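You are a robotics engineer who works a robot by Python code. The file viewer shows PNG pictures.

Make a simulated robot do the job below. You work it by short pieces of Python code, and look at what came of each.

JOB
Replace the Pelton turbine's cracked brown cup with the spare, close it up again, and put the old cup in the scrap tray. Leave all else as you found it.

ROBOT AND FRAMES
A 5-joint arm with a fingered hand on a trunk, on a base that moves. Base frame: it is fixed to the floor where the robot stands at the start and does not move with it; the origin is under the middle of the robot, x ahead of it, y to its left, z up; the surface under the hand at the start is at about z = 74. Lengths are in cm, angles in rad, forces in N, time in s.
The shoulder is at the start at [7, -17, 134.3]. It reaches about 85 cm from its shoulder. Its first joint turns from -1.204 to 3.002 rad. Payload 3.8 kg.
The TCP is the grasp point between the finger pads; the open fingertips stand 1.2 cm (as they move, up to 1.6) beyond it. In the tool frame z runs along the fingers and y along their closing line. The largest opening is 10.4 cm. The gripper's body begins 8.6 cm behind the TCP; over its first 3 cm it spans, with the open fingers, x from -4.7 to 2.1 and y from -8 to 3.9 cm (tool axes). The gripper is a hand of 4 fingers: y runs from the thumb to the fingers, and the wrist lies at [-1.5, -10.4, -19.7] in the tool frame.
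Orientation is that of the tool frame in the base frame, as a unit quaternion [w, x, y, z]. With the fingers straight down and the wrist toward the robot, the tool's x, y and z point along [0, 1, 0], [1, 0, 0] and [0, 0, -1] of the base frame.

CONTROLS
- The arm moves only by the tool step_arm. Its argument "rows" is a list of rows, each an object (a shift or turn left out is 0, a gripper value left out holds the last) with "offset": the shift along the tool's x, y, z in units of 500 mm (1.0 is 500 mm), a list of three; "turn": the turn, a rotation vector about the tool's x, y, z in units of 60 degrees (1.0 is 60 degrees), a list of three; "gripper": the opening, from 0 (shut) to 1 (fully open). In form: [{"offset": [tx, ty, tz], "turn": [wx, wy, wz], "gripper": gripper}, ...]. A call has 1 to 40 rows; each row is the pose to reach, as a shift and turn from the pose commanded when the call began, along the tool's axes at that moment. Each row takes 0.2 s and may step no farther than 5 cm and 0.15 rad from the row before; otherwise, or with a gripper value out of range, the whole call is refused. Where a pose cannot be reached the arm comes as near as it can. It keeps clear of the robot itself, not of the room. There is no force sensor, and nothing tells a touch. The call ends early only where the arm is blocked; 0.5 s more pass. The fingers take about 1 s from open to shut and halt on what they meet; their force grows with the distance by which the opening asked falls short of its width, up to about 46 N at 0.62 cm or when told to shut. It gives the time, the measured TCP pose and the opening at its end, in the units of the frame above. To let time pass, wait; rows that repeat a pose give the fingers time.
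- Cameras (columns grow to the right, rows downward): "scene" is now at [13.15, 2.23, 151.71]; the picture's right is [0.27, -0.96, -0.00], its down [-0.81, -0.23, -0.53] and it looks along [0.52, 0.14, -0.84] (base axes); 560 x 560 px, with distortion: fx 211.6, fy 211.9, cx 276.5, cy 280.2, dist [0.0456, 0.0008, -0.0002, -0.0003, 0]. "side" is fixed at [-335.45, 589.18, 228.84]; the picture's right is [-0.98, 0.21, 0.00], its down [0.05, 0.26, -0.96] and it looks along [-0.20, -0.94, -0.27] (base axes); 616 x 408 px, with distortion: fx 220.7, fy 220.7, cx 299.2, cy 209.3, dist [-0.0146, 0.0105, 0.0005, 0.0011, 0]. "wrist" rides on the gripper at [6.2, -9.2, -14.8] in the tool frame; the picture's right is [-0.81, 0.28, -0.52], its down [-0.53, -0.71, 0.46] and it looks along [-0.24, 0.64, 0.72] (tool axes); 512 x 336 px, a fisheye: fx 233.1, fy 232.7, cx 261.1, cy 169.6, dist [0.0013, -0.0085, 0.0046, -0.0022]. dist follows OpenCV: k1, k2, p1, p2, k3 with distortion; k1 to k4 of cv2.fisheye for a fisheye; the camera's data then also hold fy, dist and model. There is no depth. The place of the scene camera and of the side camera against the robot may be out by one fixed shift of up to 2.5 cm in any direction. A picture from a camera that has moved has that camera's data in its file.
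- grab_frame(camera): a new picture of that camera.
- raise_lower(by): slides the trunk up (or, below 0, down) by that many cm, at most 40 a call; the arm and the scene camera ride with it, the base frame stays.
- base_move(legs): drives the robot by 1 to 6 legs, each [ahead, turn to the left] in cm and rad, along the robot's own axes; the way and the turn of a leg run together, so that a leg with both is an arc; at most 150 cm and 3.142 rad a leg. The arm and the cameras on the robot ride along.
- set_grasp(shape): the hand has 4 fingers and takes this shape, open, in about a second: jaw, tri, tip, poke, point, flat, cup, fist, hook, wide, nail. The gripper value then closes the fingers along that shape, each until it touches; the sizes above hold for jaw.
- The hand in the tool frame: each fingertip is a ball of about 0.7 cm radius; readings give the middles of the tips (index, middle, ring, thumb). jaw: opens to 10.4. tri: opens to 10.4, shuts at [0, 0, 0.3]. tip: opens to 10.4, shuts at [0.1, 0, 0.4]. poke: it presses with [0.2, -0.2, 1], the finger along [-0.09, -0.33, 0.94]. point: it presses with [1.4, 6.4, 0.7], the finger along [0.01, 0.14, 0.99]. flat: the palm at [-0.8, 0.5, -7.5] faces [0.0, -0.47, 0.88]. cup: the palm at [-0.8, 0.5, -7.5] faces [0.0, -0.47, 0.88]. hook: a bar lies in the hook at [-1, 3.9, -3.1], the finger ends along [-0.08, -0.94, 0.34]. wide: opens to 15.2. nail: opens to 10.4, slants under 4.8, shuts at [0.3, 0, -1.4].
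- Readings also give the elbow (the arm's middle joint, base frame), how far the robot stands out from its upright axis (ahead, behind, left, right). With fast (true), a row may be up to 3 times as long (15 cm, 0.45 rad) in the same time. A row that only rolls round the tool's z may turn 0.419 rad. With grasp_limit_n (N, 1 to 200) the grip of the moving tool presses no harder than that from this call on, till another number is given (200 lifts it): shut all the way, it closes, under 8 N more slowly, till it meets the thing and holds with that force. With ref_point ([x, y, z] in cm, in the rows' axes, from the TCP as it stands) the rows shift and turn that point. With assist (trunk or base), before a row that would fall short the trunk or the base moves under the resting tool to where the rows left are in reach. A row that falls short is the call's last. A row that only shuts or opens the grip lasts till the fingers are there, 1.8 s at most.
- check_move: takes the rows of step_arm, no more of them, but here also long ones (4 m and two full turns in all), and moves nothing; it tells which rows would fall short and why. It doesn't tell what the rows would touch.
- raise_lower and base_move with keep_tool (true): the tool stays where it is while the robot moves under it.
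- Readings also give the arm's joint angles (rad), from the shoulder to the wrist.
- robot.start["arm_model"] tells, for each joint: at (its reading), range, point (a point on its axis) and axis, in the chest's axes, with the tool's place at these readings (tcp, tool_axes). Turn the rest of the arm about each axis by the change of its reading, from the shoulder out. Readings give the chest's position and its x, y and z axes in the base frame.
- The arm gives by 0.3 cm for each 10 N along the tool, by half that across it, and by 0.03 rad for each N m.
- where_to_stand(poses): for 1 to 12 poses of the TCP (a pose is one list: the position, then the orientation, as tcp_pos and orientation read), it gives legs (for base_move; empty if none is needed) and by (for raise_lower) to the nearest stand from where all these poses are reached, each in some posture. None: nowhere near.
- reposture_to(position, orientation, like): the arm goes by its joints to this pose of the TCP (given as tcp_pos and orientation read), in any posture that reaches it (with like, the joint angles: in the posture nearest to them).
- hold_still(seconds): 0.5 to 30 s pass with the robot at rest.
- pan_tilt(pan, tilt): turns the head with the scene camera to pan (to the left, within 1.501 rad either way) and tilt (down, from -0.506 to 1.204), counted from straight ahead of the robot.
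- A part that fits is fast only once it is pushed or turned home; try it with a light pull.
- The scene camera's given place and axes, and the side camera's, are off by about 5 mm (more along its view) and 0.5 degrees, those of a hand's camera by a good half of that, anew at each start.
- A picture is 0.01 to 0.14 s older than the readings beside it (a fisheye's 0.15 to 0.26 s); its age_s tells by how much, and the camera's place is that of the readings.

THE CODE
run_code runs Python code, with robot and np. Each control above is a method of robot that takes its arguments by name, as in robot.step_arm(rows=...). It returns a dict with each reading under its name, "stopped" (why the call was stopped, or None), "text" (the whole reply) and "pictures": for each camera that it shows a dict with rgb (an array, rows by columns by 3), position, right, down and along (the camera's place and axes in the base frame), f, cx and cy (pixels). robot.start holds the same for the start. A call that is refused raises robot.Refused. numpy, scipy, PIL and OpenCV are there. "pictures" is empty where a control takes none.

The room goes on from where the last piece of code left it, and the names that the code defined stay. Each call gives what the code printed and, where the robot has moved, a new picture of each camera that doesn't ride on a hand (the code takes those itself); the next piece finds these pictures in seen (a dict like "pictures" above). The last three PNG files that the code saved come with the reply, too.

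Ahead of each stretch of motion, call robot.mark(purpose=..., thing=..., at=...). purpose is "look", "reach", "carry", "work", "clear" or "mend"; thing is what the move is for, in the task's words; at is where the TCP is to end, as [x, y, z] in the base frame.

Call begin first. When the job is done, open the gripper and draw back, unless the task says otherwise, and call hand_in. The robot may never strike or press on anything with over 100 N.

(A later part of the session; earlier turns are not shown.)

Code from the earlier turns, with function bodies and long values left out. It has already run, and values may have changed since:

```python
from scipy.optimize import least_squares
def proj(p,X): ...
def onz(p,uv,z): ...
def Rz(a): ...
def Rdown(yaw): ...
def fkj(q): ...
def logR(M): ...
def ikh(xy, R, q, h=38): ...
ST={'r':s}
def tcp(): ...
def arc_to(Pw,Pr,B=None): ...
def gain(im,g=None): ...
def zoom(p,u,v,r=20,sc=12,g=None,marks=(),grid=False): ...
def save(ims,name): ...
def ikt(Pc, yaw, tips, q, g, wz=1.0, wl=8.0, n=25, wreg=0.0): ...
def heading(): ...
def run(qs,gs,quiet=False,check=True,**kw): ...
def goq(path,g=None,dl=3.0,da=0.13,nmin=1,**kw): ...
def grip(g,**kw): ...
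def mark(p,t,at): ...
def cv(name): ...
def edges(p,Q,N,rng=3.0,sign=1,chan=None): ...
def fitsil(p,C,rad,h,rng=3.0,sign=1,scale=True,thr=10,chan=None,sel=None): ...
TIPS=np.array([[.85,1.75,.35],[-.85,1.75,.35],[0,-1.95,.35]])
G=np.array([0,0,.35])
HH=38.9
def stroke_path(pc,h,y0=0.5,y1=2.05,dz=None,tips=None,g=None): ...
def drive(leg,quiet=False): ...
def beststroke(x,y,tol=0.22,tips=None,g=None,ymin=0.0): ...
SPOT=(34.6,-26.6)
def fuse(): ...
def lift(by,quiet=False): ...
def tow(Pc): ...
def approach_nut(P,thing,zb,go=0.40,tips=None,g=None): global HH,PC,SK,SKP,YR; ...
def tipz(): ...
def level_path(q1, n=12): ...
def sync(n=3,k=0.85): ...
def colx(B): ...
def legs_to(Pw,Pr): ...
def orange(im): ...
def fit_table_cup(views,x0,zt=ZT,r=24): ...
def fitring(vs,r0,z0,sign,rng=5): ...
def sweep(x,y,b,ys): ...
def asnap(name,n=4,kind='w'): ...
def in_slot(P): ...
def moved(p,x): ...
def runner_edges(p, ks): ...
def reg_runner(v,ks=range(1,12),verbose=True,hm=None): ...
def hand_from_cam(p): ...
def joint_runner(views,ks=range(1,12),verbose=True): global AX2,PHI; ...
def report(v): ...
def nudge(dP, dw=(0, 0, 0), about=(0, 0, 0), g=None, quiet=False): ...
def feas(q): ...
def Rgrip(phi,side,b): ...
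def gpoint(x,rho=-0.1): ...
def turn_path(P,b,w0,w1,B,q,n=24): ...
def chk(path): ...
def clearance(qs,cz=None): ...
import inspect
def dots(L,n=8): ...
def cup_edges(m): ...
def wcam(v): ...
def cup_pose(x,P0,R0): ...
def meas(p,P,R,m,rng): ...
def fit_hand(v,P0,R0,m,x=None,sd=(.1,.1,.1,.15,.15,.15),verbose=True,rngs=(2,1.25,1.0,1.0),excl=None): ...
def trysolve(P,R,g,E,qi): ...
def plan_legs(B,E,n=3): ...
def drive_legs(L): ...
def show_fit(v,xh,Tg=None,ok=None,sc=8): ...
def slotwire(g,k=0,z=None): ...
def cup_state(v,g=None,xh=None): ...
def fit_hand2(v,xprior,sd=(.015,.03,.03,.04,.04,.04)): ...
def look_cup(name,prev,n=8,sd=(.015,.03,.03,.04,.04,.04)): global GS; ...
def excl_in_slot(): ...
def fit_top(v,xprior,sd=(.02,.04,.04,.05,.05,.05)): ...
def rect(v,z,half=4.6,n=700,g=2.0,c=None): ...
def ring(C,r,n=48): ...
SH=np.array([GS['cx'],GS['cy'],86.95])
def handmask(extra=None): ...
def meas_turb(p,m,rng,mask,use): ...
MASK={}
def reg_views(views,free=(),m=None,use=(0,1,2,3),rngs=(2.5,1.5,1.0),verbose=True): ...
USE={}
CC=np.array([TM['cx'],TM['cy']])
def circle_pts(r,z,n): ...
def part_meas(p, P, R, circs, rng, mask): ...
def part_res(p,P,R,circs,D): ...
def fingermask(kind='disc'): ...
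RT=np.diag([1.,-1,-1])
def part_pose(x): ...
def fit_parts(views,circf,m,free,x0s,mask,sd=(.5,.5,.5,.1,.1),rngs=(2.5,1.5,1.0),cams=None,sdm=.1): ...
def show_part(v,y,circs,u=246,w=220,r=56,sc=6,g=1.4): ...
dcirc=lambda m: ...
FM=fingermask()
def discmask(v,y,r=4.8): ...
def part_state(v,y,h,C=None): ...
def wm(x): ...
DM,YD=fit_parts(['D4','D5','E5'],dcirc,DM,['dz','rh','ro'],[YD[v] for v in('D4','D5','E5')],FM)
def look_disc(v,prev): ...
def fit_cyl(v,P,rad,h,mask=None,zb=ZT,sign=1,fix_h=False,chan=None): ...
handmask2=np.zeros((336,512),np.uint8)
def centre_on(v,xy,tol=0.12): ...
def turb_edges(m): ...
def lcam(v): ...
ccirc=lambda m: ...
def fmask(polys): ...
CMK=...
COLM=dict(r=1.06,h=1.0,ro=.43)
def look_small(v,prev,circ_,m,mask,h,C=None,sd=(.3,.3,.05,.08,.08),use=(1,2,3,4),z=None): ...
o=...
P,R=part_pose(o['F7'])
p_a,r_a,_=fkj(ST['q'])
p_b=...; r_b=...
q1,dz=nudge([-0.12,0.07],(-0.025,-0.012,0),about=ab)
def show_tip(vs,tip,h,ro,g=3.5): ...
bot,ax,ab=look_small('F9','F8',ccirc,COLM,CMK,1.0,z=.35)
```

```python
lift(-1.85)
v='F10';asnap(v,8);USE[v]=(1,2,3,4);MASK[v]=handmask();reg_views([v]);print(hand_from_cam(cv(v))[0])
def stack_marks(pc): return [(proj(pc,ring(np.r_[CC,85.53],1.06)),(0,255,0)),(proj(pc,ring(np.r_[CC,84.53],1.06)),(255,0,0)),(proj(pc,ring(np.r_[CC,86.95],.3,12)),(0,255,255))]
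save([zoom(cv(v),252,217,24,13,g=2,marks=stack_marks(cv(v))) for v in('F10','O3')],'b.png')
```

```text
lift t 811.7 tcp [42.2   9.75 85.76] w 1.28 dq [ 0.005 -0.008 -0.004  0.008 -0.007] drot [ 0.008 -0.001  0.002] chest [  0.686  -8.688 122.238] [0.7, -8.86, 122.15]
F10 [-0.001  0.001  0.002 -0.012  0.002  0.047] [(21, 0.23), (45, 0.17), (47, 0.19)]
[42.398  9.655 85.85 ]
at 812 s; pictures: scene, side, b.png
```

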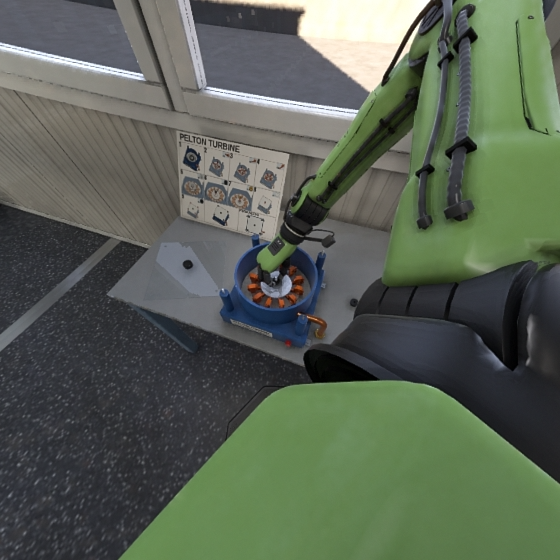

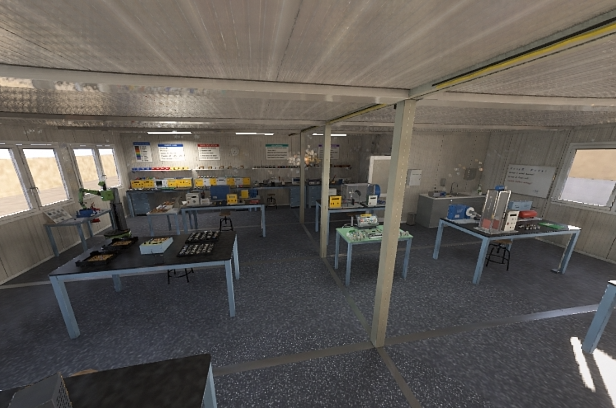

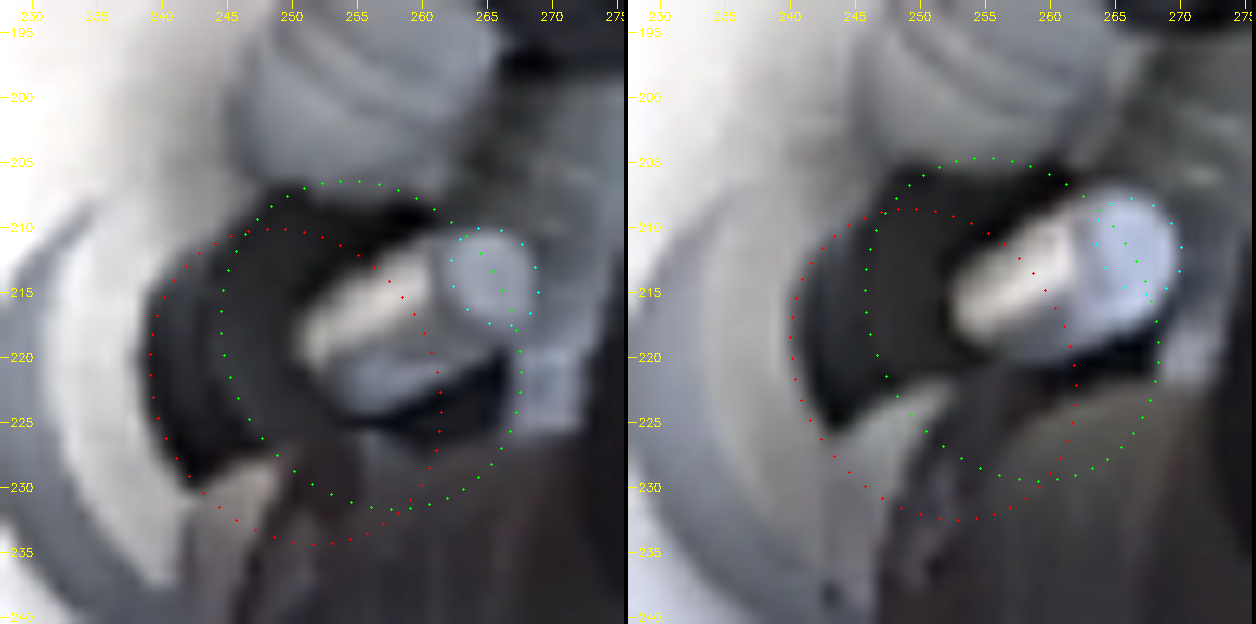

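```python
mark('clear','collar',[CC[0],CC[1],94.0])
grip(0.38)
lift(94.2-tipz())
asnap('F11',6)
print(SPOT,HH,YR)
y0,y1,HH,m_=beststroke(*SPOT);print(y0,y1,HH,m_)
SK=stroke_path(np.r_[SPOT,0],HH,y0,y1)
for q_ in SK[::3]+[SK[-1]]:
    p_,r_,_=fkj(q_);print(q_,p_+r_@G,r_[:2,2])
for w in(2.0,2.1,2.15,2.2): print(w,ikh(SPOT,Rdown(w),SK[-1]))
```

```text
t 813.1 tcp [42.37  9.6  85.61] w 4.05 dq [-0.001 -0.01  -0.006  0.006 -0.01 ] drot [0.008 0.004 0.003] chest [  0.856  -8.838 122.088] [0.84, -8.89, 122.13]
lift t 814.7 tcp [42.5   9.5  94.06] w 4.05 dq [-0.002 -0.012 -0.006  0.008 -0.012] drot [0.008 0.004 0.003] chest [  0.986  -8.938 130.538] [0.93, -8.8, 130.69]
(34.6, -26.6) 38.09682042778431 (np.float64(0.2), np.float64(2.2))
0.2 2.2 38.19051937713216 0.2063952239062843
[-0.9    1.719  2.288 -0.424  1.692] [ 34.599 -26.601 -38.176] [-0.035  0.209]
[-0.909  1.791  2.267 -0.347  1.56 ] [ 34.599 -26.601 -38.178] [-0.047  0.129]
[-0.916  1.844  2.244 -0.266  1.412] [ 34.6   -26.6   -38.181] [-0.033  0.06 ]
[-0.924  1.893  2.218 -0.176  1.264] [ 34.6   -26.6   -38.187] [-0.006  0.008]
[-0.933  1.939  2.181 -0.064  1.121] [ 34.599 -26.601 -38.174] [ 0.026 -0.017]
[-0.944  1.983  2.158  0.014  0.962] [ 34.599 -26.601 -38.163] [ 0.08  -0.044]
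[-0.96   2.042  2.128  0.103  0.82 ] [ 34.599 -26.601 -38.155] [ 0.124 -0.052]
[-0.981  2.119  2.091  0.2    0.697] [ 34.599 -26.601 -38.145] [ 0.151 -0.048]
[-1.012  2.223  2.042  0.309  0.604] [ 34.599 -26.601 -38.136] [ 0.148 -0.04 ]
[-1.054  2.356  1.974  0.443  0.542] [ 34.599 -26.601 -38.137] [ 0.105 -0.038]
[-1.108  2.49   1.883  0.606  0.48 ] [ 34.6  -26.6  -38.16] [ 0.035 -0.033]
[-1.126  2.524  1.851  0.662  0.446] [ 34.6   -26.6   -38.173] [ 0.015 -0.022]
2.0 (array([-1.052,  2.413,  1.891,  0.645,  0.58 ]), np.float64(36.15835754618911), np.True_, np.float64(0.044216115020790626))
2.1 (array([-1.081,  2.463,  1.866,  0.679,  0.513]), np.float64(36.55057428896061), np.True_, np.float64(0.04225518879573177))
2.15 (array([-1.097,  2.488,  1.853,  0.694,  0.479]), np.float64(36.8357274385791), np.True_, np.float64(0.041529894084999554))
2.2 (array([-1.115,  2.513,  1.839,  0.707,  0.444]), np.float64(37.186444195221355), np.True_, np.float64(0.040937054386768125))
at 815 s; pictures: scene, side
```

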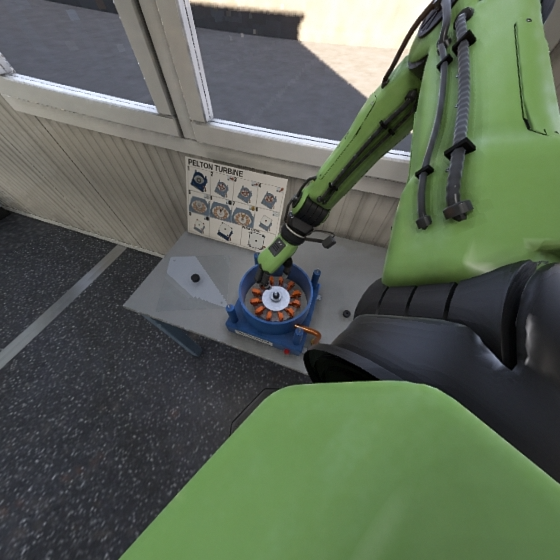

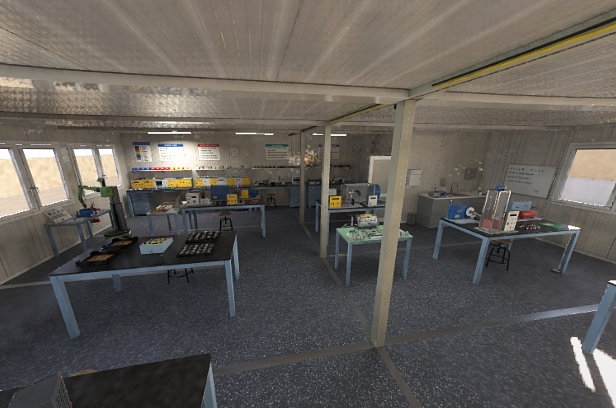

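```python
sync(4)
HH=38.2;YR=(0.2,2.15)
def qend(pc,w=None): return ikt(np.array([pc[0],pc[1],-HH]),YR[1] if w is None else w,TIPS,[-1.108,2.49,1.883,0.606,0.48],G,wreg=.7)[0]
def gpos(q=None):
    p_,r_,_=fkj(ST['q'] if q is None else q);return p_+r_@G
QN=qend(SPOT);print(QN,gpos(QN),fkj(QN)[1][:2,2])
BR=np.array([41.2,-31.4,73.95+1.6])
mark('reach','brass nut',[BR[0],BR[1],75.35])
legs,E=legs_to(BR,SPOT);print(legs,E,colx(E))
drive_legs(legs)
goq(level_path(QN,8),g=0.42)
lift(79.5-tipz())
p=asnap('G1',8);pc=cv('G1');uv=proj(pc,BR)[0];print(uv,fuse())
save([zoom(pc,uv[0],uv[1],24,14,g=1.4,marks=[(proj(pc,ring(BR,1.25)),(0,255,0)),(proj(pc,ring(BR-[0,0,1.2],1.25)),(255,0,0))]),gain(p['rgb'],1.3)],'a.png')
```

```text
sync 4 [ 0.    -0.008 -0.004  0.005 -0.008]
[-1.112  2.499  1.876  0.618  0.473] [ 34.6   -26.6   -38.172] [ 0.03  -0.031]
[[6.300360108788984, -1.0462467230439108]] [ 5.947 -5.672  0.025] 6.171422062978578
drive t 817.6 tcp [ 42.76 -32.64  94.2 ] w 4.05 dq [-0.002 -0.003 -0.003  0.003 -0.004] drot [0.004 0.001 0.   ] chest [  5.919  -5.94  130.708] [5.86, -5.79, 130.76]
 t 819.9 tcp [ 41.11 -31.31  92.73] w 4.42 dq [-0.003 -0.005 -0.005  0.007 -0.004] drot [ 0.004  0.003 -0.002] chest [  5.781  -5.712 130.552] [5.86, -5.75, 130.72]
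lift t 822.0 tcp [ 41.19 -31.22  79.43] w 4.42 dq [ 0.    -0.007 -0.007  0.012 -0.002] drot [ 0.007  0.005 -0.002] chest [  5.856  -5.629 117.252] [5.93, -5.73, 117.24]
[237.782 226.247] [ 5.86  -5.73   0.029]
at 822 s; pictures: scene, side, a.png
```

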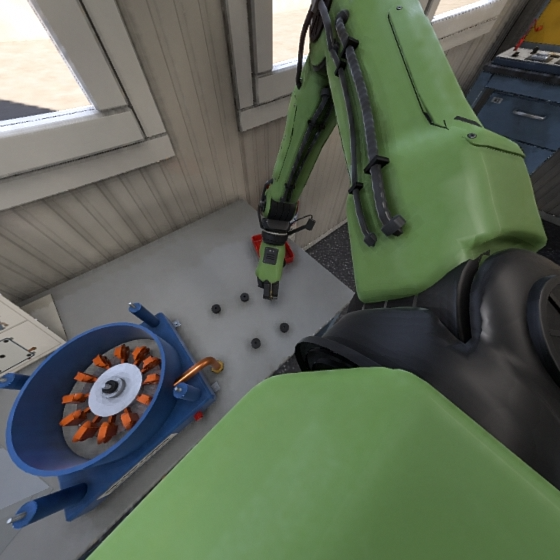

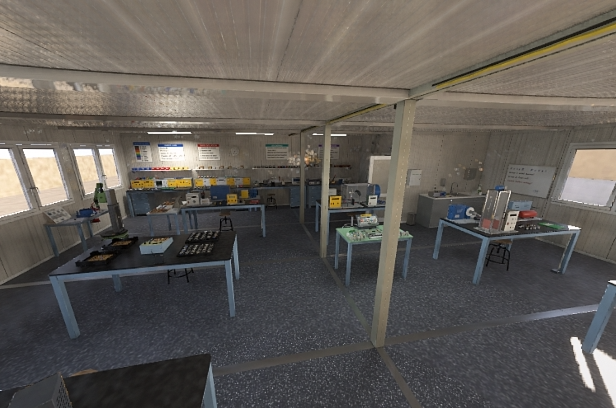

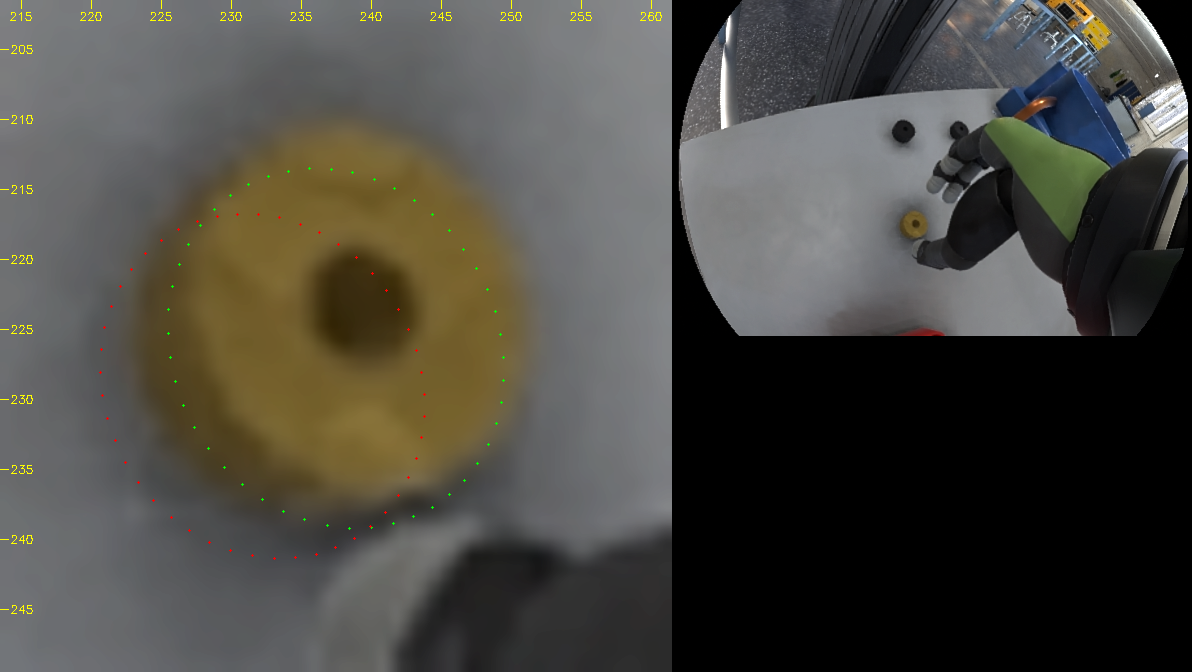

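```python
def hole_px(v,P,r=.42,sign=1,rng=4):
    p=cv(v);uv,sh,E,k=fitsil(p,P,r,0,rng=rng,sign=sign,thr=6);return uv,sh,k
vs=['G1','SP0','SP3','BR_d2','BR_d3','V9','O1','CO_d3'];obs=[];ims=[]
for v in vs:
    p=cv(v);uv=proj(p,BR)[0]
    if not(15<uv[0]<495 and 12<uv[1]<325): continue
    im=p['rgb'].astype(float);u0,v0=np.int32(uv);w=22;sub=im[max(v0-w,0):v0+w,max(u0-w,0):u0+w];yel=(sub[...,0]-sub[...,2])/(sub[...,0]+sub[...,2]+8)>.25
    if yel.sum()<20: continue
    ims.append(zoom(p,uv[0],uv[1],18,6,g=1.6,marks=[(uv,(0,255,0))]));print(v,uv,p['position'])
save(ims,'b.png')
```

```text
G1 [237.782 226.247] [ 40.837 -42.204  94.809]
SP0 [144.099  17.868] [ 69.756 -19.796  97.75 ]
SP3 [119.571  59.104] [ 69.776 -19.755 107.801]
BR_d2 [261.799 213.959] [ 36.339 -41.358  90.273]
BR_d3 [195.409 250.059] [ 36.218 -41.497 109.383]
V9 [144.099  17.868] [ 69.756 -19.796  97.75 ]
at 822 s; pictures: b.png
```

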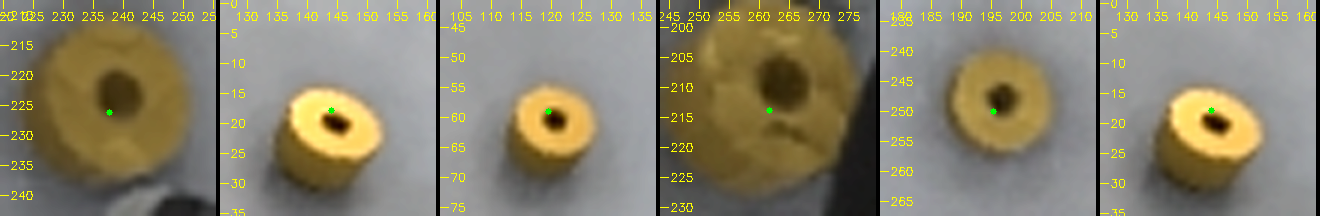

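```python
px={'G1':(239.4,223.5),'SP0':(144.8,20.0),'SP3':(120.5,60.5),'BR_d2':(264.3,209.3),'BR_d3':(196.8,247.9)}
r=least_squares(lambda X:np.concatenate([(proj(cv(v),X)[0]-u)*np.linalg.norm(cv(v)['position']-X)/233 for v,u in px.items()]),BR);print(r.x,r.fun)
for v in('G1','BR_d2','BR_d3','SP0','SP3'):
    fit_cyl(v,r.x,1.25,1.2,zb=r.x[2]-1.2,sign=0,chan=[-1,-.3,1.3],mask=handmask2 if v=='G1' else (FM if v=='BR_d2' else handmask2*0))
BR=r.x
save([zoom(cv(v),*proj(cv(v),BR)[0],18,10,g=1.3,marks=[(proj(cv(v),ring(BR,1.25)),(0,255,0)),(proj(cv(v),ring(np.r_[BR[:2],74.0],1.25)),(255,0,0))]) for v in('G1','SP0','SP3','BR_d3')],'b.png')
for v in('B1','B2','B3'): USE[v]=(2,3,4);MASK[v]=handmask()
reg_views(['B1','B2','B3'])
save([zoom(cv(v),*proj(cv(v),np.r_[CC,86.5])[0],22,10,g=1.3,marks=stack_marks(cv(v))+[(proj(cv(v),ring(np.r_[CC,87.12],1.25)),(0,0,255))]) for v in('B1','B2','B3')],'c.png')
```

```text
[ 41.192 -31.013  75.461] [ 0.097  0.11   0.122 -0.038  0.073  0.037 -0.099  0.109 -0.039  0.032]
G1 cyl [ 41.044 -30.966   1.244   1.101] 71
BR_d2 cyl [ 41.228 -30.826   1.225   1.185] 37
BR_d3 cyl [ 41.358 -30.752   1.259   0.526] 72
SP0 cyl [ 39.925 -31.606   1.282   0.097] 72
SP3 cyl [ 40.242 -31.42    1.269   0.14 ] 72
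B1 [-0.002  0.001 -0.     0.018 -0.016 -0.044] [(60, 0.21), (50, 0.2)]
B2 [ 0.007  0.008 -0.     0.234  0.01  -0.013] [(49, 0.19), (44, 0.15)]
B3 [-0.002 -0.004  0.     0.032 -0.051  0.1  ] [(46, 0.17), (49, 0.16)]
at 822 s; pictures: b.png, c.png
```

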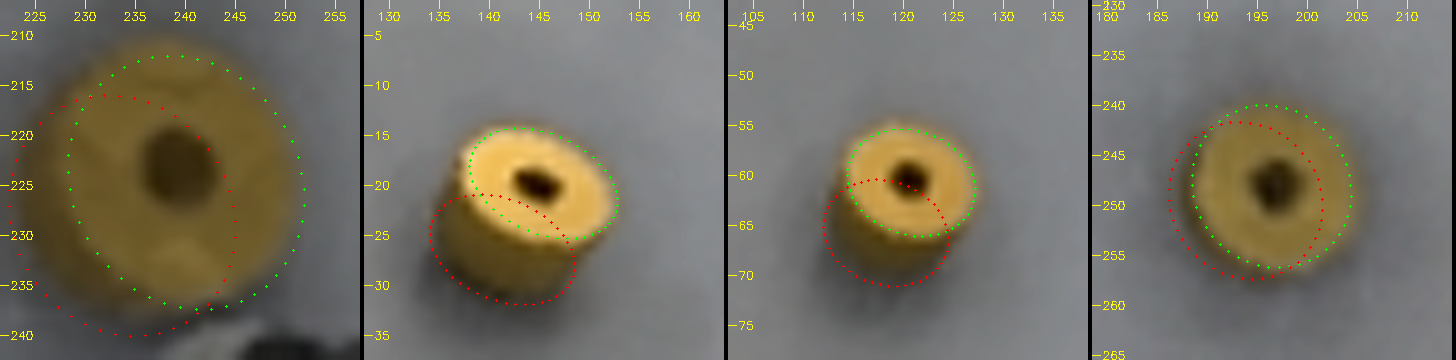

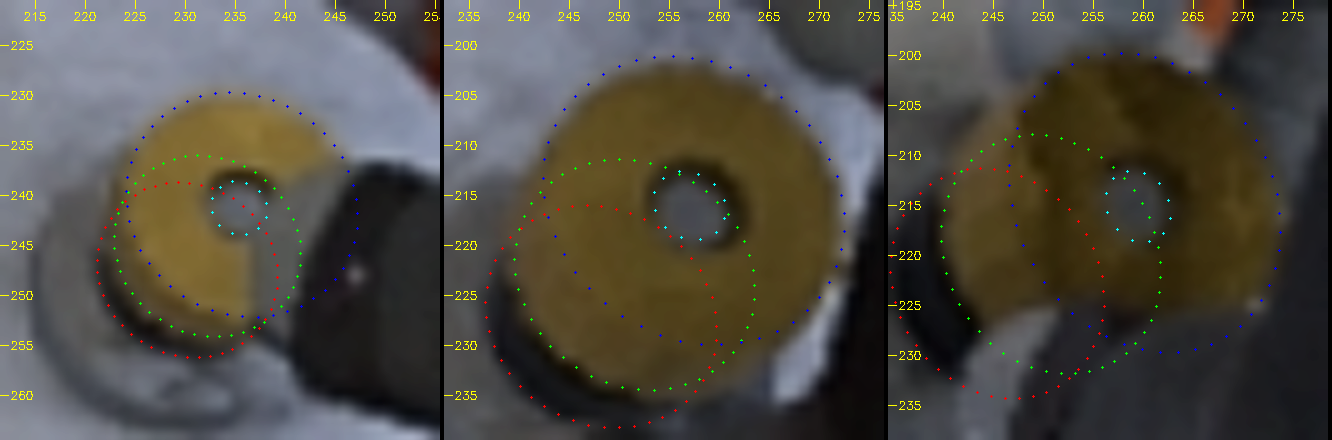

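```python
GC3=np.array([0.1,0.03,0.45])
def shift_end(d,w=None,**kw):
    pc=gpos()[:2]+Rz(-heading())[:2,:2]@np.array(d[:2]);q1=qend(pc,w);print('shift',np.round(d,2),'q',q1,'tilt',fkj(q1)[1][:2,2]);return goq(q1,nmin=2,**kw)
def centre_end(v,xy,tol=0.12):
    Ph,Rh=hand_from_cam(cv(v));d=np.array(xy[:2])-(Ph+Rh@GC3)[:2];print('off',d)
    if np.linalg.norm(d)>tol: shift_end(d)
xy=onz(cv('G1'),np.array(px['G1']),75.47)[0];print(xy)
centre_end('G1',xy)
lift(75.27-0.5*(tipz()+tcp()[2]))
asnap('G2',6)
run([ST['q']]*4,[0]*4,check=False,grasp_limit_n=12)
asnap('G3',8);print(ST['r']['fingertips'],tipz())
save([zoom(wcam(v),254,215,28,8,g=1.8) for v in('G2','G3','BR_d1')],'b.png')
```

```text
[ 41.05  -31.053  75.47 ]
off [-0.164  0.47 ]
shift [-0.16  0.47] q [-1.104  2.508  1.907  0.576  0.479] tilt [ 0.044 -0.043]
 t 822.7 tcp [ 41.19 -30.98  79.54] w 4.42 dq [-0.001 -0.007 -0.012  0.017 -0.001] drot [ 0.006  0.007 -0.003] chest [  6.023  -5.866 117.35 ] [5.95, -5.75, 117.27]
lift t 823.9 tcp [ 41.16 -30.91  75.21] w 4.42 dq [ 0.001 -0.003 -0.008  0.014  0.001] drot [ 0.003  0.003 -0.003] chest [  5.991  -5.798 113.02 ] [5.88, -5.69, 113.02]
 t 826.1 tcp [ 41.11 -30.88  75.16] w 1.9 dq [-0.001 -0.003 -0.006  0.01  -0.001] drot [ 0.004  0.002 -0.003] chest [  5.94  -5.77 112.97] [5.87, -5.7, 113.01]
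[[0.83, 1.52, 0.35], [-0.97, 1.39, 0.29], [-2.56, -0.69, -6.08], [0.02, -1.86, 0.33]] 75.22764469378265
at 826 s; pictures: scene, side, b.png
```

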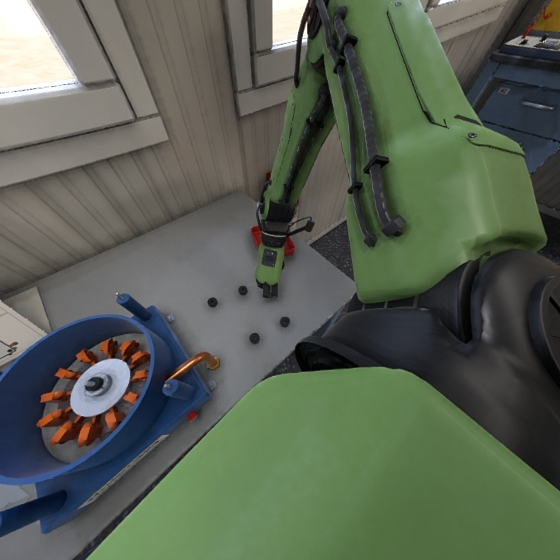

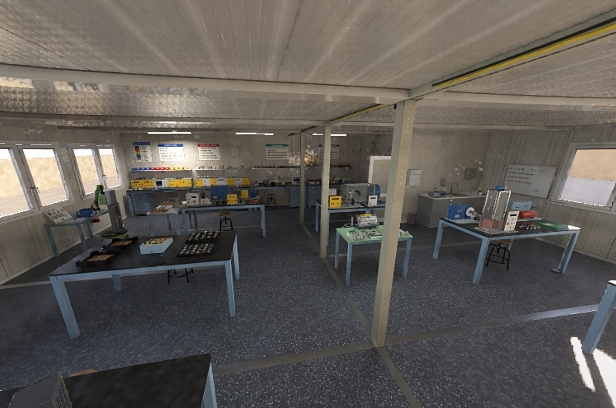

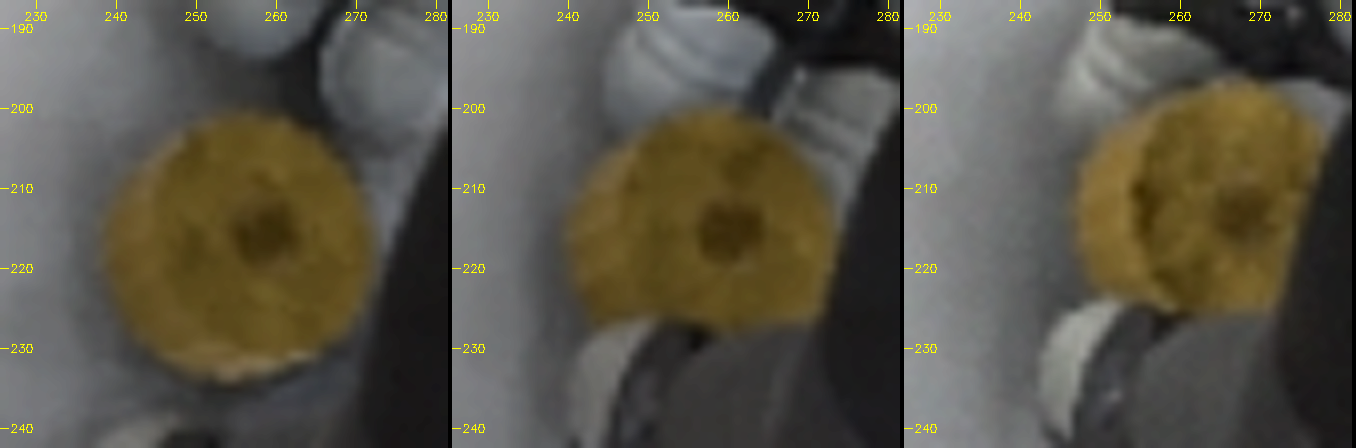

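```python
ncirc=lambda m:[(m['r'],-m['h'],48,1,0),(m['r'],0,48,-1,0),(m['ro'],0,20,0,1)]
NMK=fmask([[(242,226),(250,224),(268,225),(280,240),(240,245)],[(272,212),(280,195),(290,195),(290,240),(270,240)]])
BRM=dict(r=1.22,h=1.35,ro=.40)
tilt0=logR((Rz(heading())@fkj(ST['q'])[1]).T@RT.T@np.eye(3));Rl=(Rz(heading())@fkj(ST['q'])[1]).T;zt_=Rl[:,2];print('vertical in tool',zt_)
yl=np.array([0.1,0.03,-0.09,zt_[1],-zt_[0]]);print(part_pose(yl)[1][:,2])
BRM,o=fit_parts(['G2','G3'],ncirc,BRM,['r','h','ro'],[yl,yl],NMK,sd=(.3,.3,.02,.005,.005));YD.update(o)
mark('carry','brass nut',[CC[0],CC[1],87.4])
lift(18.6)
asnap('G4',6)
legs,E=legs_to(SH,gpos());print(legs,E,colx(E))
drive_legs(legs)
lift(89.3-tipz())
bot,ax,ab=look_small('G5','G3',ncirc,BRM,NMK,1.47,sd=(.3,.3,.04,.04,.04))
show_tip(['G5'],np.r_[CC,86.95],1.47,.4,1.5)
```

```text
vertical in tool [-0.013 -0.06  -0.998]
[-0.013 -0.06  -0.998]
{'r': (1.292, 0.017), 'h': (1.001, 0.048), 'ro': (0.376, 0.009)}
G2 [ 0.103 -0.081 -0.092 -0.061  0.013] sd [0.018 0.021 0.02  0.005 0.005] [8, 10, 9] 0.16
G3 [-0.024  0.029 -0.088 -0.06   0.012] sd [0.014 0.021 0.02  0.005 0.005] [4, 10, 14] 0.25
lift t 828.8 tcp [ 41.03 -31.01  93.84] w 1.87 dq [-0.003 -0.003 -0.006  0.005 -0.001] drot [ 0.004  0.002 -0.001] chest [  5.859  -5.901 131.65 ] [5.93, -5.78, 131.77]
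[[-3.7865088587444045, 1.0269701877370783]] [ 2.787 -7.619  1.056] 10.619713417631086
drive t 832.0 tcp [42.28 10.74 93.79] w 1.81 dq [-0.003 -0.003 -0.008  0.01  -0.001] drot [-0.002  0.006 -0.006] chest [  3.104  -7.5   131.6  ] [2.88, -7.59, 131.72]
lift t 833.1 tcp [42.23 10.46 89.32] w 1.81 dq [-0.001 -0.003 -0.006  0.009 -0.001] drot [-0.002  0.006 -0.005] chest [  3.045  -7.76  127.13 ] [2.9, -7.57, 127.22]
G5 [-0.061  0.005 -0.099 -0.032 -0.019] sd [0.02  0.026 0.04  0.021 0.026] [10, 10, 18] 0.27
G5 [-0.    -0.002 -0.006  0.093 -0.124  0.064] [(22, 0.17), (59, 0.17), (55, 0.15)]
G5 top [42.339 10.659 89.526] bottom offset [-0.12   1.219] z 88.06 axis [-0.022 -0.035]
hand [42.355 10.6   89.427] tipz 89.34
G5 tip [234.587 217.381] hole bottom [252.317 221.087] top [260.928 216.236] along -2.03 cm, across -1.01 cm
at 833 s; pictures: scene, side, b.png, c.png
```

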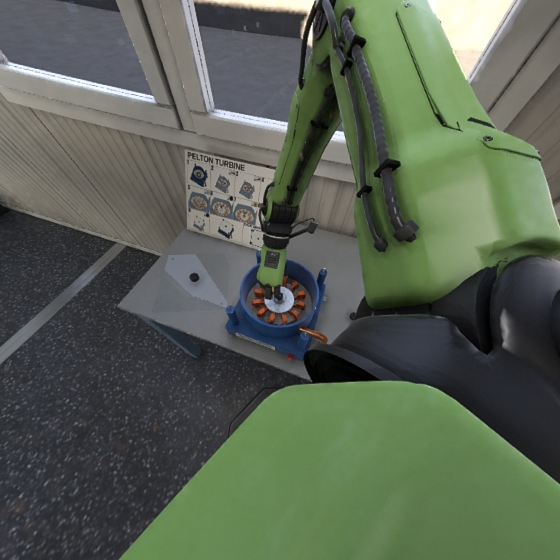

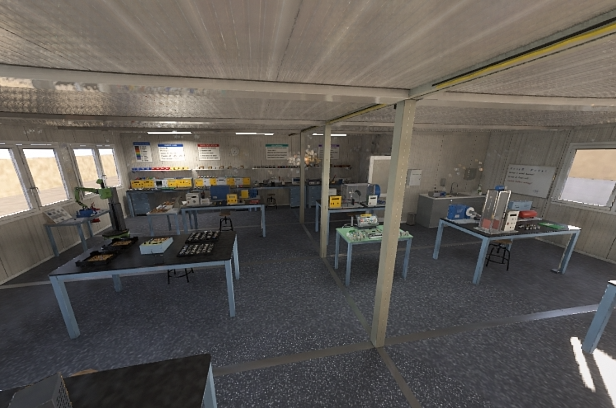

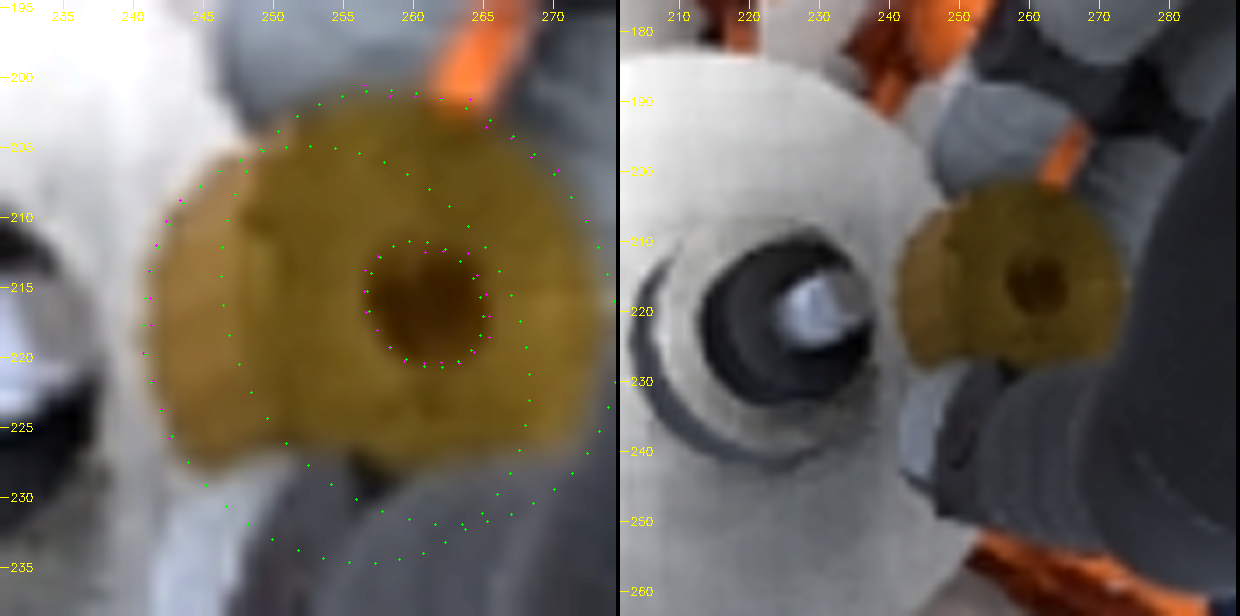

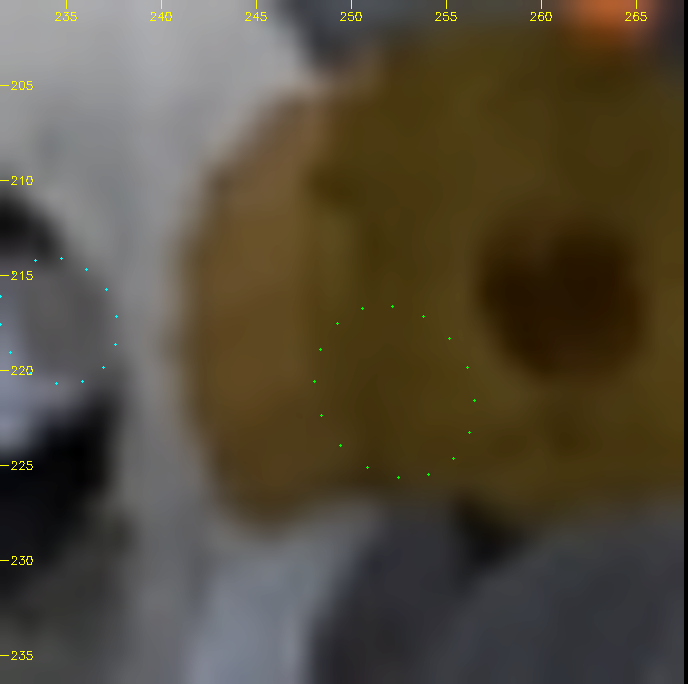

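```python
_src=inspect.getsource(part_meas) if 0 else None
def part_meas(p,P,R,circs,rng,mask):
    out=[]
    for r_,z,n,side,sign in circs:
        X,Nw=circle_pts(r_,z,n);Xw=P+X@R.T;Nw=Nw@R.T;Q=proj(p,Xw);Tn=np.cross(R[:,2],Nw);D=proj(p,Xw+.03*Tn)-Q;D/=np.linalg.norm(D,axis=1)[:,None];N=np.c_[-D[:,1],D[:,0]]
        N*=np.sign(((proj(p,Xw+.03*Nw)-Q)*N).sum(1))[:,None];off,st=edges(p,Q,N,rng,sign=sign) if np.ndim(sign)==0 else edges(p,Q,N,rng,chan=sign)
        v=p['position']-Xw;v/=np.linalg.norm(v,axis=1)[:,None];fc=(v*Nw).sum(1)
        ok=(st>5)&(np.abs(off)<rng-.05)&(mask[np.clip(Q[:,1].astype(int),0,335),np.clip(Q[:,0].astype(int),0,511)]==0)
        if side: ok&=fc*side>0.1
        out.append((Q+off[:,None]*N,N,ok))
    return out
YEL=[-.8,-.3,1.1]
ncirc=lambda m:[(m['r'],-m['h'],64,1,YEL),(m['r'],0,64,-1,YEL),(m['ro'],0,24,0,1)]
NMK=fmask([[(242,228),(250,225),(268,226),(280,240),(240,245)],[(275,212),(280,195),(290,195),(290,240),(272,240)]])
BRM=dict(r=1.22,h=1.35,ro=.38)
BRM,o=fit_parts(['G2'],ncirc,BRM,['r','h','ro'],[YD['G2']],NMK*0,sd=(.3,.3,.02,.003,.003))
_,o2=fit_parts(['G3','G4','G5'],ncirc,BRM,[],[np.r_[YD['G3'][:2],yl[2:]]]*3,NMK,sd=(.3,.3,.04,.05,.05));YD.update(o);YD.update(o2)
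save([show_part(v,YD[v],ncirc(BRM),256,217,20,12,1.8) for v in('G2','G3','G5')],'b.png')
bot,ax,ab=part_state('G5',YD['G5'],1.47)
pc_=gpos()[:2]+Rz(-heading())[:2,:2]@(CC-bot[:2]);print(pc_,beststroke(*pc_),qend(pc_),fkj(qend(pc_))[1][:2,2],fkj(ST['q'])[1][:2,2])
q1,dz=nudge(CC-bot[:2],about=ab);print(q1,gpos(q1))
```

```text
{'r': (1.243, 0.009), 'h': (1.139, 0.041), 'ro': (0.381, 0.012)}
G2 [ 0.114 -0.043 -0.092 -0.061  0.012] sd [0.012 0.016 0.02  0.003 0.003] [26, 31, 15] 0.18
G3 [-0.017  0.062 -0.079 -0.072  0.023] sd [0.017 0.025 0.036 0.021 0.017] [15, 28, 18] 0.17
G4 [-0.055  0.162  0.023 -0.051  0.009] sd [0.024 0.036 0.06  0.018 0.014] [15, 29, 24] 0.13
G5 [-0.149  0.178  0.163 -0.078  0.02 ] sd [0.027 0.041 0.067 0.018 0.017] [15, 24, 22] 0.14
G5 top [42.176 10.738 89.256] bottom offset [-0.347  1.236] z 87.79 axis [0.02  0.007]
[ 33.518 -27.011] (np.float64(0.2), np.float64(2.0500000000000003), np.float64(39.27610895412155), np.float64(0.20928793580040406)) [-1.133  2.468  1.838  0.707  0.456] [-0.022  0.015] [ 0.044 -0.043]
Traceback (most recent call last):
  File "code155", line 21, in <module>
    q1,dz=nudge(CC-bot[:2],about=ab);print(q1,gpos(q1))
          ~~~~~^^^^^^^^^^^^^^^^^^^^^
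  File "code85", line 6, in nudge
    if not ok: raise Exception('nudge')
               ^^^^^^^^^^^^^^^^^^^^^^^^
Exception: nudge
at 833 s; pictures: b.png
```

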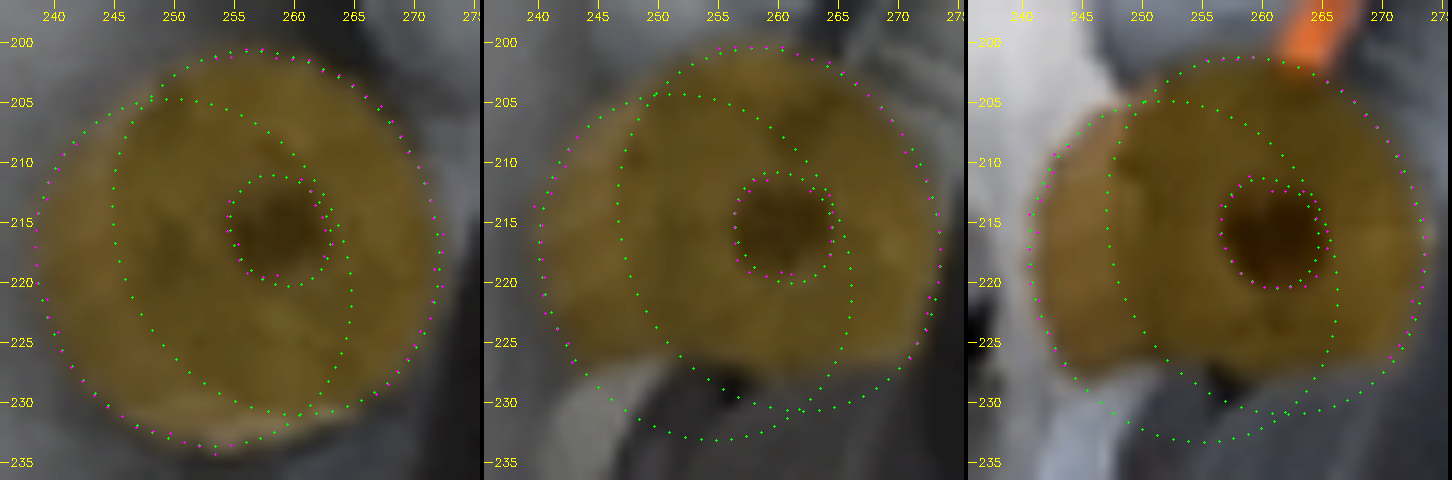

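```python
SDN=(.3,.3,.01,.02,.02)
_,o2=fit_parts(['G5'],ncirc,BRM,[],[np.r_[YD['G3'][:2],-.07,yl[3:]]],NMK,sd=SDN);YD.update(o2)
bot,ax,ab=part_state('G5',YD['G5'],1.55)
def base_shift(d):
    g_=gpos();leg,E=arc_to(tow(g_)[:2]+np.array(d[:2]),g_,fuse());print('leg',leg);drive(leg)
base_shift(CC-bot[:2])
def look_nut(v,y0,m,h,tip,ro=.4,circ=None,mask=None,use=(1,2,3,4),g=1.5):
    circ=ncirc if circ is None else circ;mask=NMK if mask is None else mask
    asnap(v,10);_,o=fit_parts([v],circ,m,[],[y0],mask,sd=SDN,rngs=(2,1.25,1));YD.update(o);USE[v]=use;MASK[v]=handmask();reg_views([v]);s=part_state(v,YD[v],h,tip);print('hand',hand_from_cam(cv(v))[0],'tipz %.2f'%tipz())
    save([show_part(v,YD[v],circ(m),255,217,22,14,g),zoom(cv(v),246,220,44,7,g=g,marks=[(proj(cv(v),ring(tip,.3,14)),(0,255,255))])],'b.png');return s
yG=YD['G5'].copy()
bot,ax,ab=look_nut('G6',yG,BRM,1.55,SH)
```

```text
G5 [-0.066  0.043 -0.064 -0.05   0.021] sd [0.01  0.012 0.012 0.014 0.014] [15, 24, 22] 0.22
G5 top [42.304 10.661 89.489] bottom offset [-0.176  1.16 ] z 87.94 axis [-0.008  0.006]
leg [-0.399 -0.021]
drive t 833.8 tcp [42.4   9.29 89.31] w 1.88 dq [-0.003 -0.005 -0.008  0.009 -0.003] drot [ 0.002  0.004 -0.   ] chest [  2.8   -8.01 127.12] [2.56, -8.03, 127.16]
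G6 [ 0.     0.042 -0.062 -0.046 -0.002] sd [0.013 0.013 0.01  0.015 0.02 ] [15, 26, 18] 0.27
G6 [ 0.    -0.002 -0.005  0.045  0.097 -0.036] [(22, 0.16), (50, 0.1), (53, 0.14)]
G6 top [42.471  9.59  89.459] bottom offset [-0.006  0.126] z 87.91 axis [-0.011 -0.018]
hand [42.516  9.594 89.4  ] tipz 89.34
at 834 s; pictures: scene, side, b.png
```

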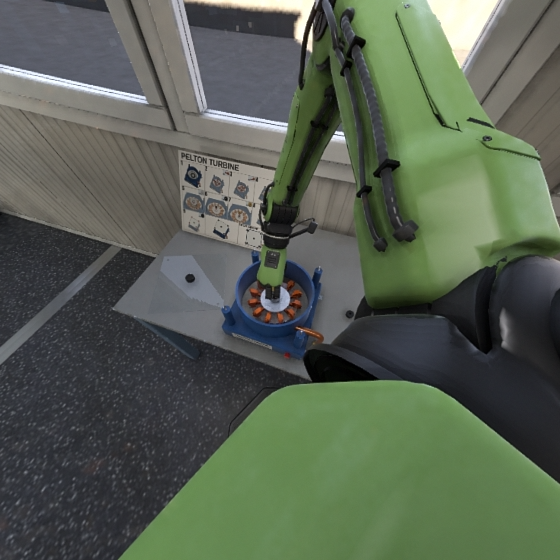

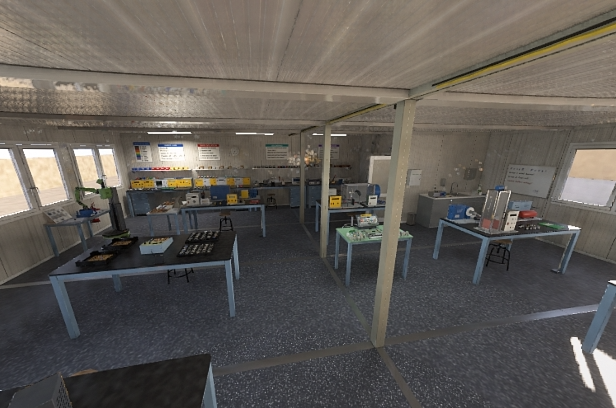

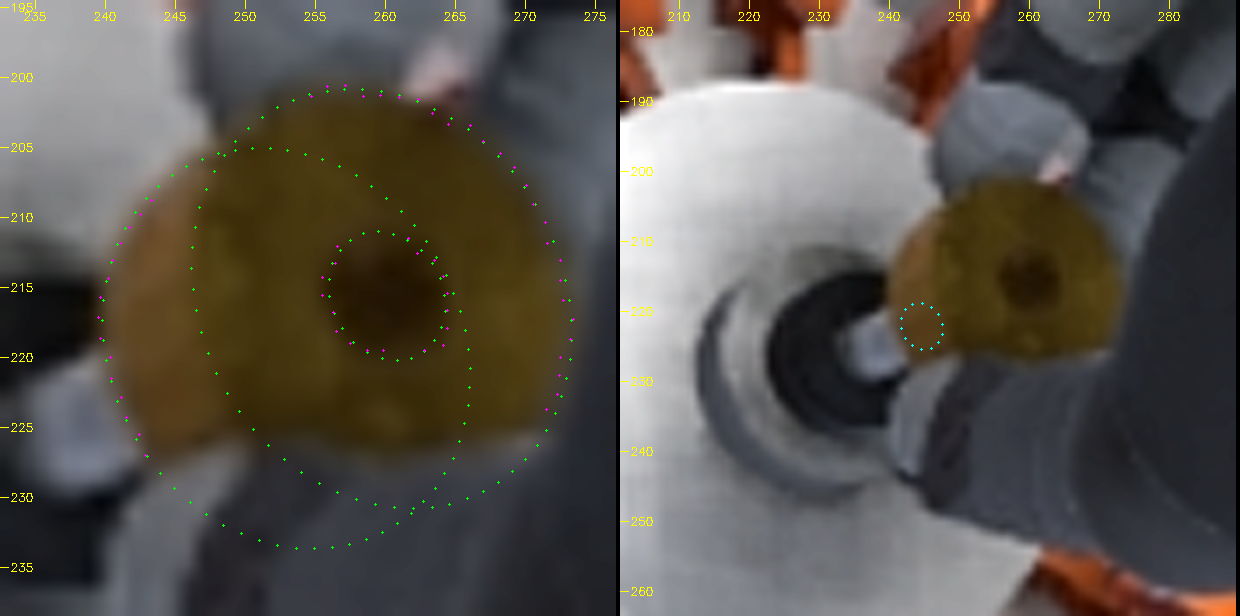

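```python
q1,dz=nudge([0.005,-0.12],(-0.008,0.004,0),about=ab);print(q1)
goq(q1,nmin=2)
lift(87.15-(bot[2]+dz))
bot,ax,ab=look_nut('G7',yG,BRM,1.55,SH)
show_tip(['G7'],SH,1.55,.4,1.5)
```

```text
nudge dz -0.07
[-1.109  2.51   1.901  0.585  0.483]
 t 834.8 tcp [42.37  9.34 89.23] w 1.85 dq [-0.003 -0.002 -0.009  0.012 -0.001] drot [-0.005  0.005  0.001] chest [  2.763  -7.86  127.109] [2.57, -7.79, 127.19]
lift t 835.4 tcp [42.4   9.44 88.47] w 1.85 dq [-0.006 -0.004 -0.011  0.008 -0.003] drot [-0.003  0.003 -0.001] chest [  2.794  -7.763 126.349] [2.75, -7.92, 126.79]
G7 [-0.02   0.021 -0.062 -0.044  0.001] sd [0.009 0.012 0.01  0.014 0.016] [15, 28, 20] 0.19
G7 [-0.001  0.001 -0.006  0.032 -0.197  0.045] [(24, 0.14), (47, 0.15), (49, 0.16)]
G7 top [42.498  9.313 88.855] bottom offset [ 0.014 -0.176] z 87.31 axis [-0.006 -0.002]
hand [42.524  9.294 88.795] tipz 88.72
G7 tip [250.844 222.622] hole bottom [251.096 220.716] top [260.33  215.966] along -0.16 cm, across 0.13 cm
at 835 s; pictures: scene, side, b.png, c.png
```

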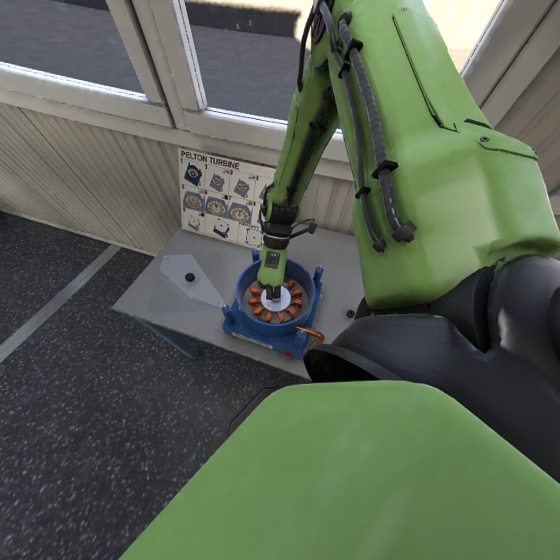

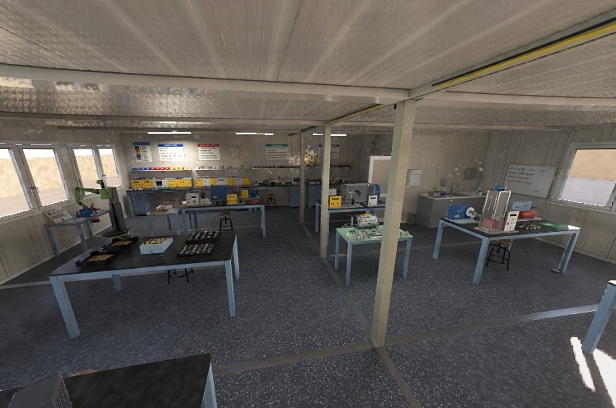

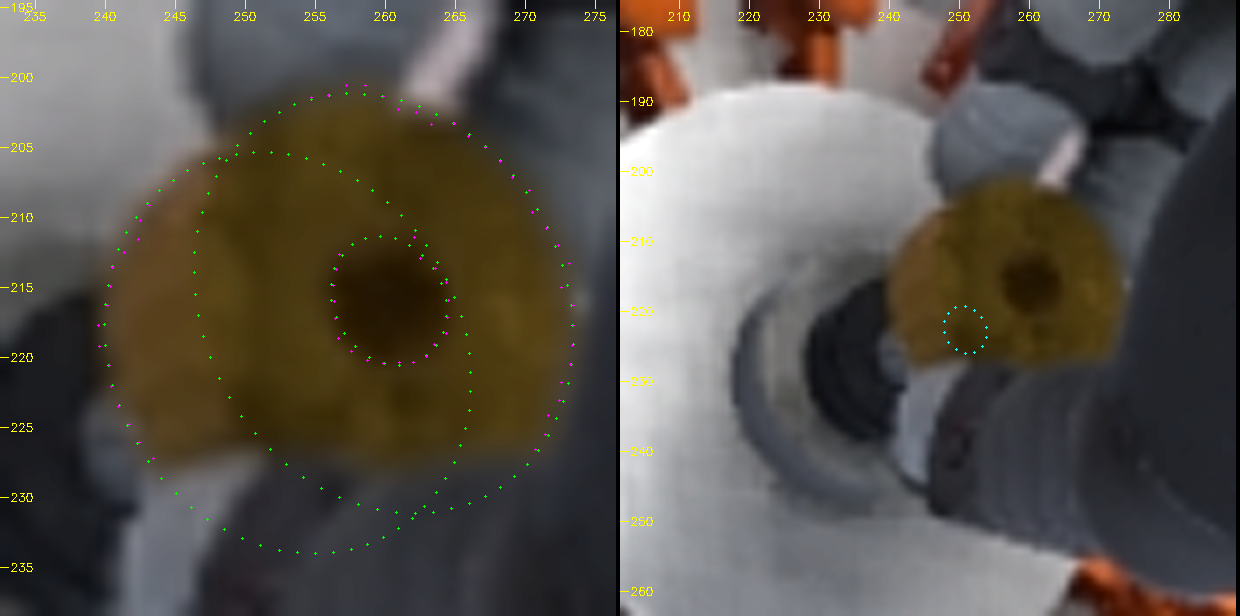

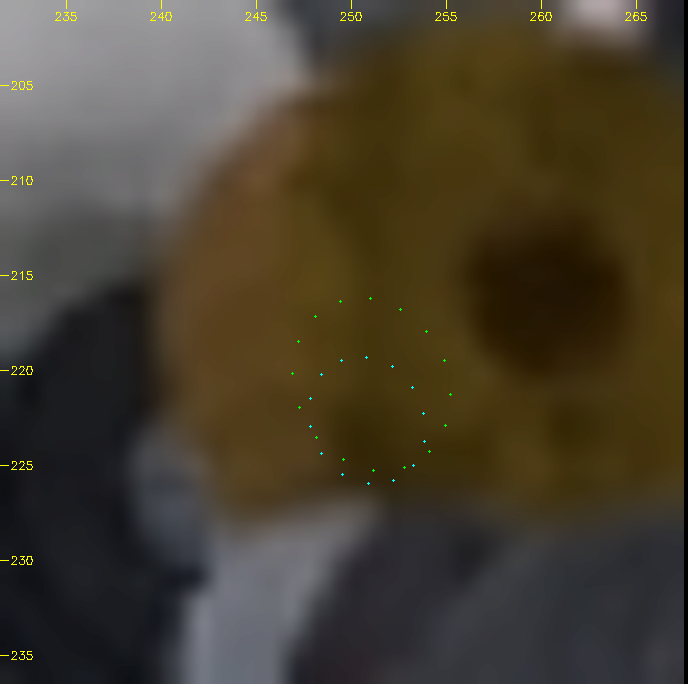

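```python
q1,dz=nudge([0.0,0.15],(0,0,0),about=ab);print(q1)
run([q1,q1],[0,0],check=False)
bot,ax,ab=look_nut('G8',yG,BRM,1.55,SH)
show_tip(['G8'],SH,1.55,.4,1.5)
```

```text
nudge dz 0.22
[-1.103  2.513  1.902  0.589  0.487]
 t 836.5 tcp [42.24  9.49 88.71] w 1.85 dq [-0.002 -0.003 -0.008  0.013 -0.   ] drot [-0.003  0.006  0.001] chest [  2.634  -7.864 126.365] [2.73, -7.93, 126.47]
G8 [-0.022  0.011 -0.063 -0.051  0.01 ] sd [0.01  0.011 0.01  0.014 0.014] [15, 28, 21] 0.21
G8 [ 0.    -0.001 -0.005 -0.045 -0.097  0.147] [(21, 0.19), (50, 0.16), (51, 0.18)]
G8 top [42.45   9.502 88.91 ] bottom offset [-0.046  0.001] z 87.36 axis [0.002 0.006]
hand [42.466  9.482 88.848] tipz 88.94
G8 tip [248.53  222.202] hole bottom [250.995 220.651] top [260.318 216.077] along -0.43 cm, across 0.03 cm
at 837 s; pictures: scene, side, b.png, c.png
```

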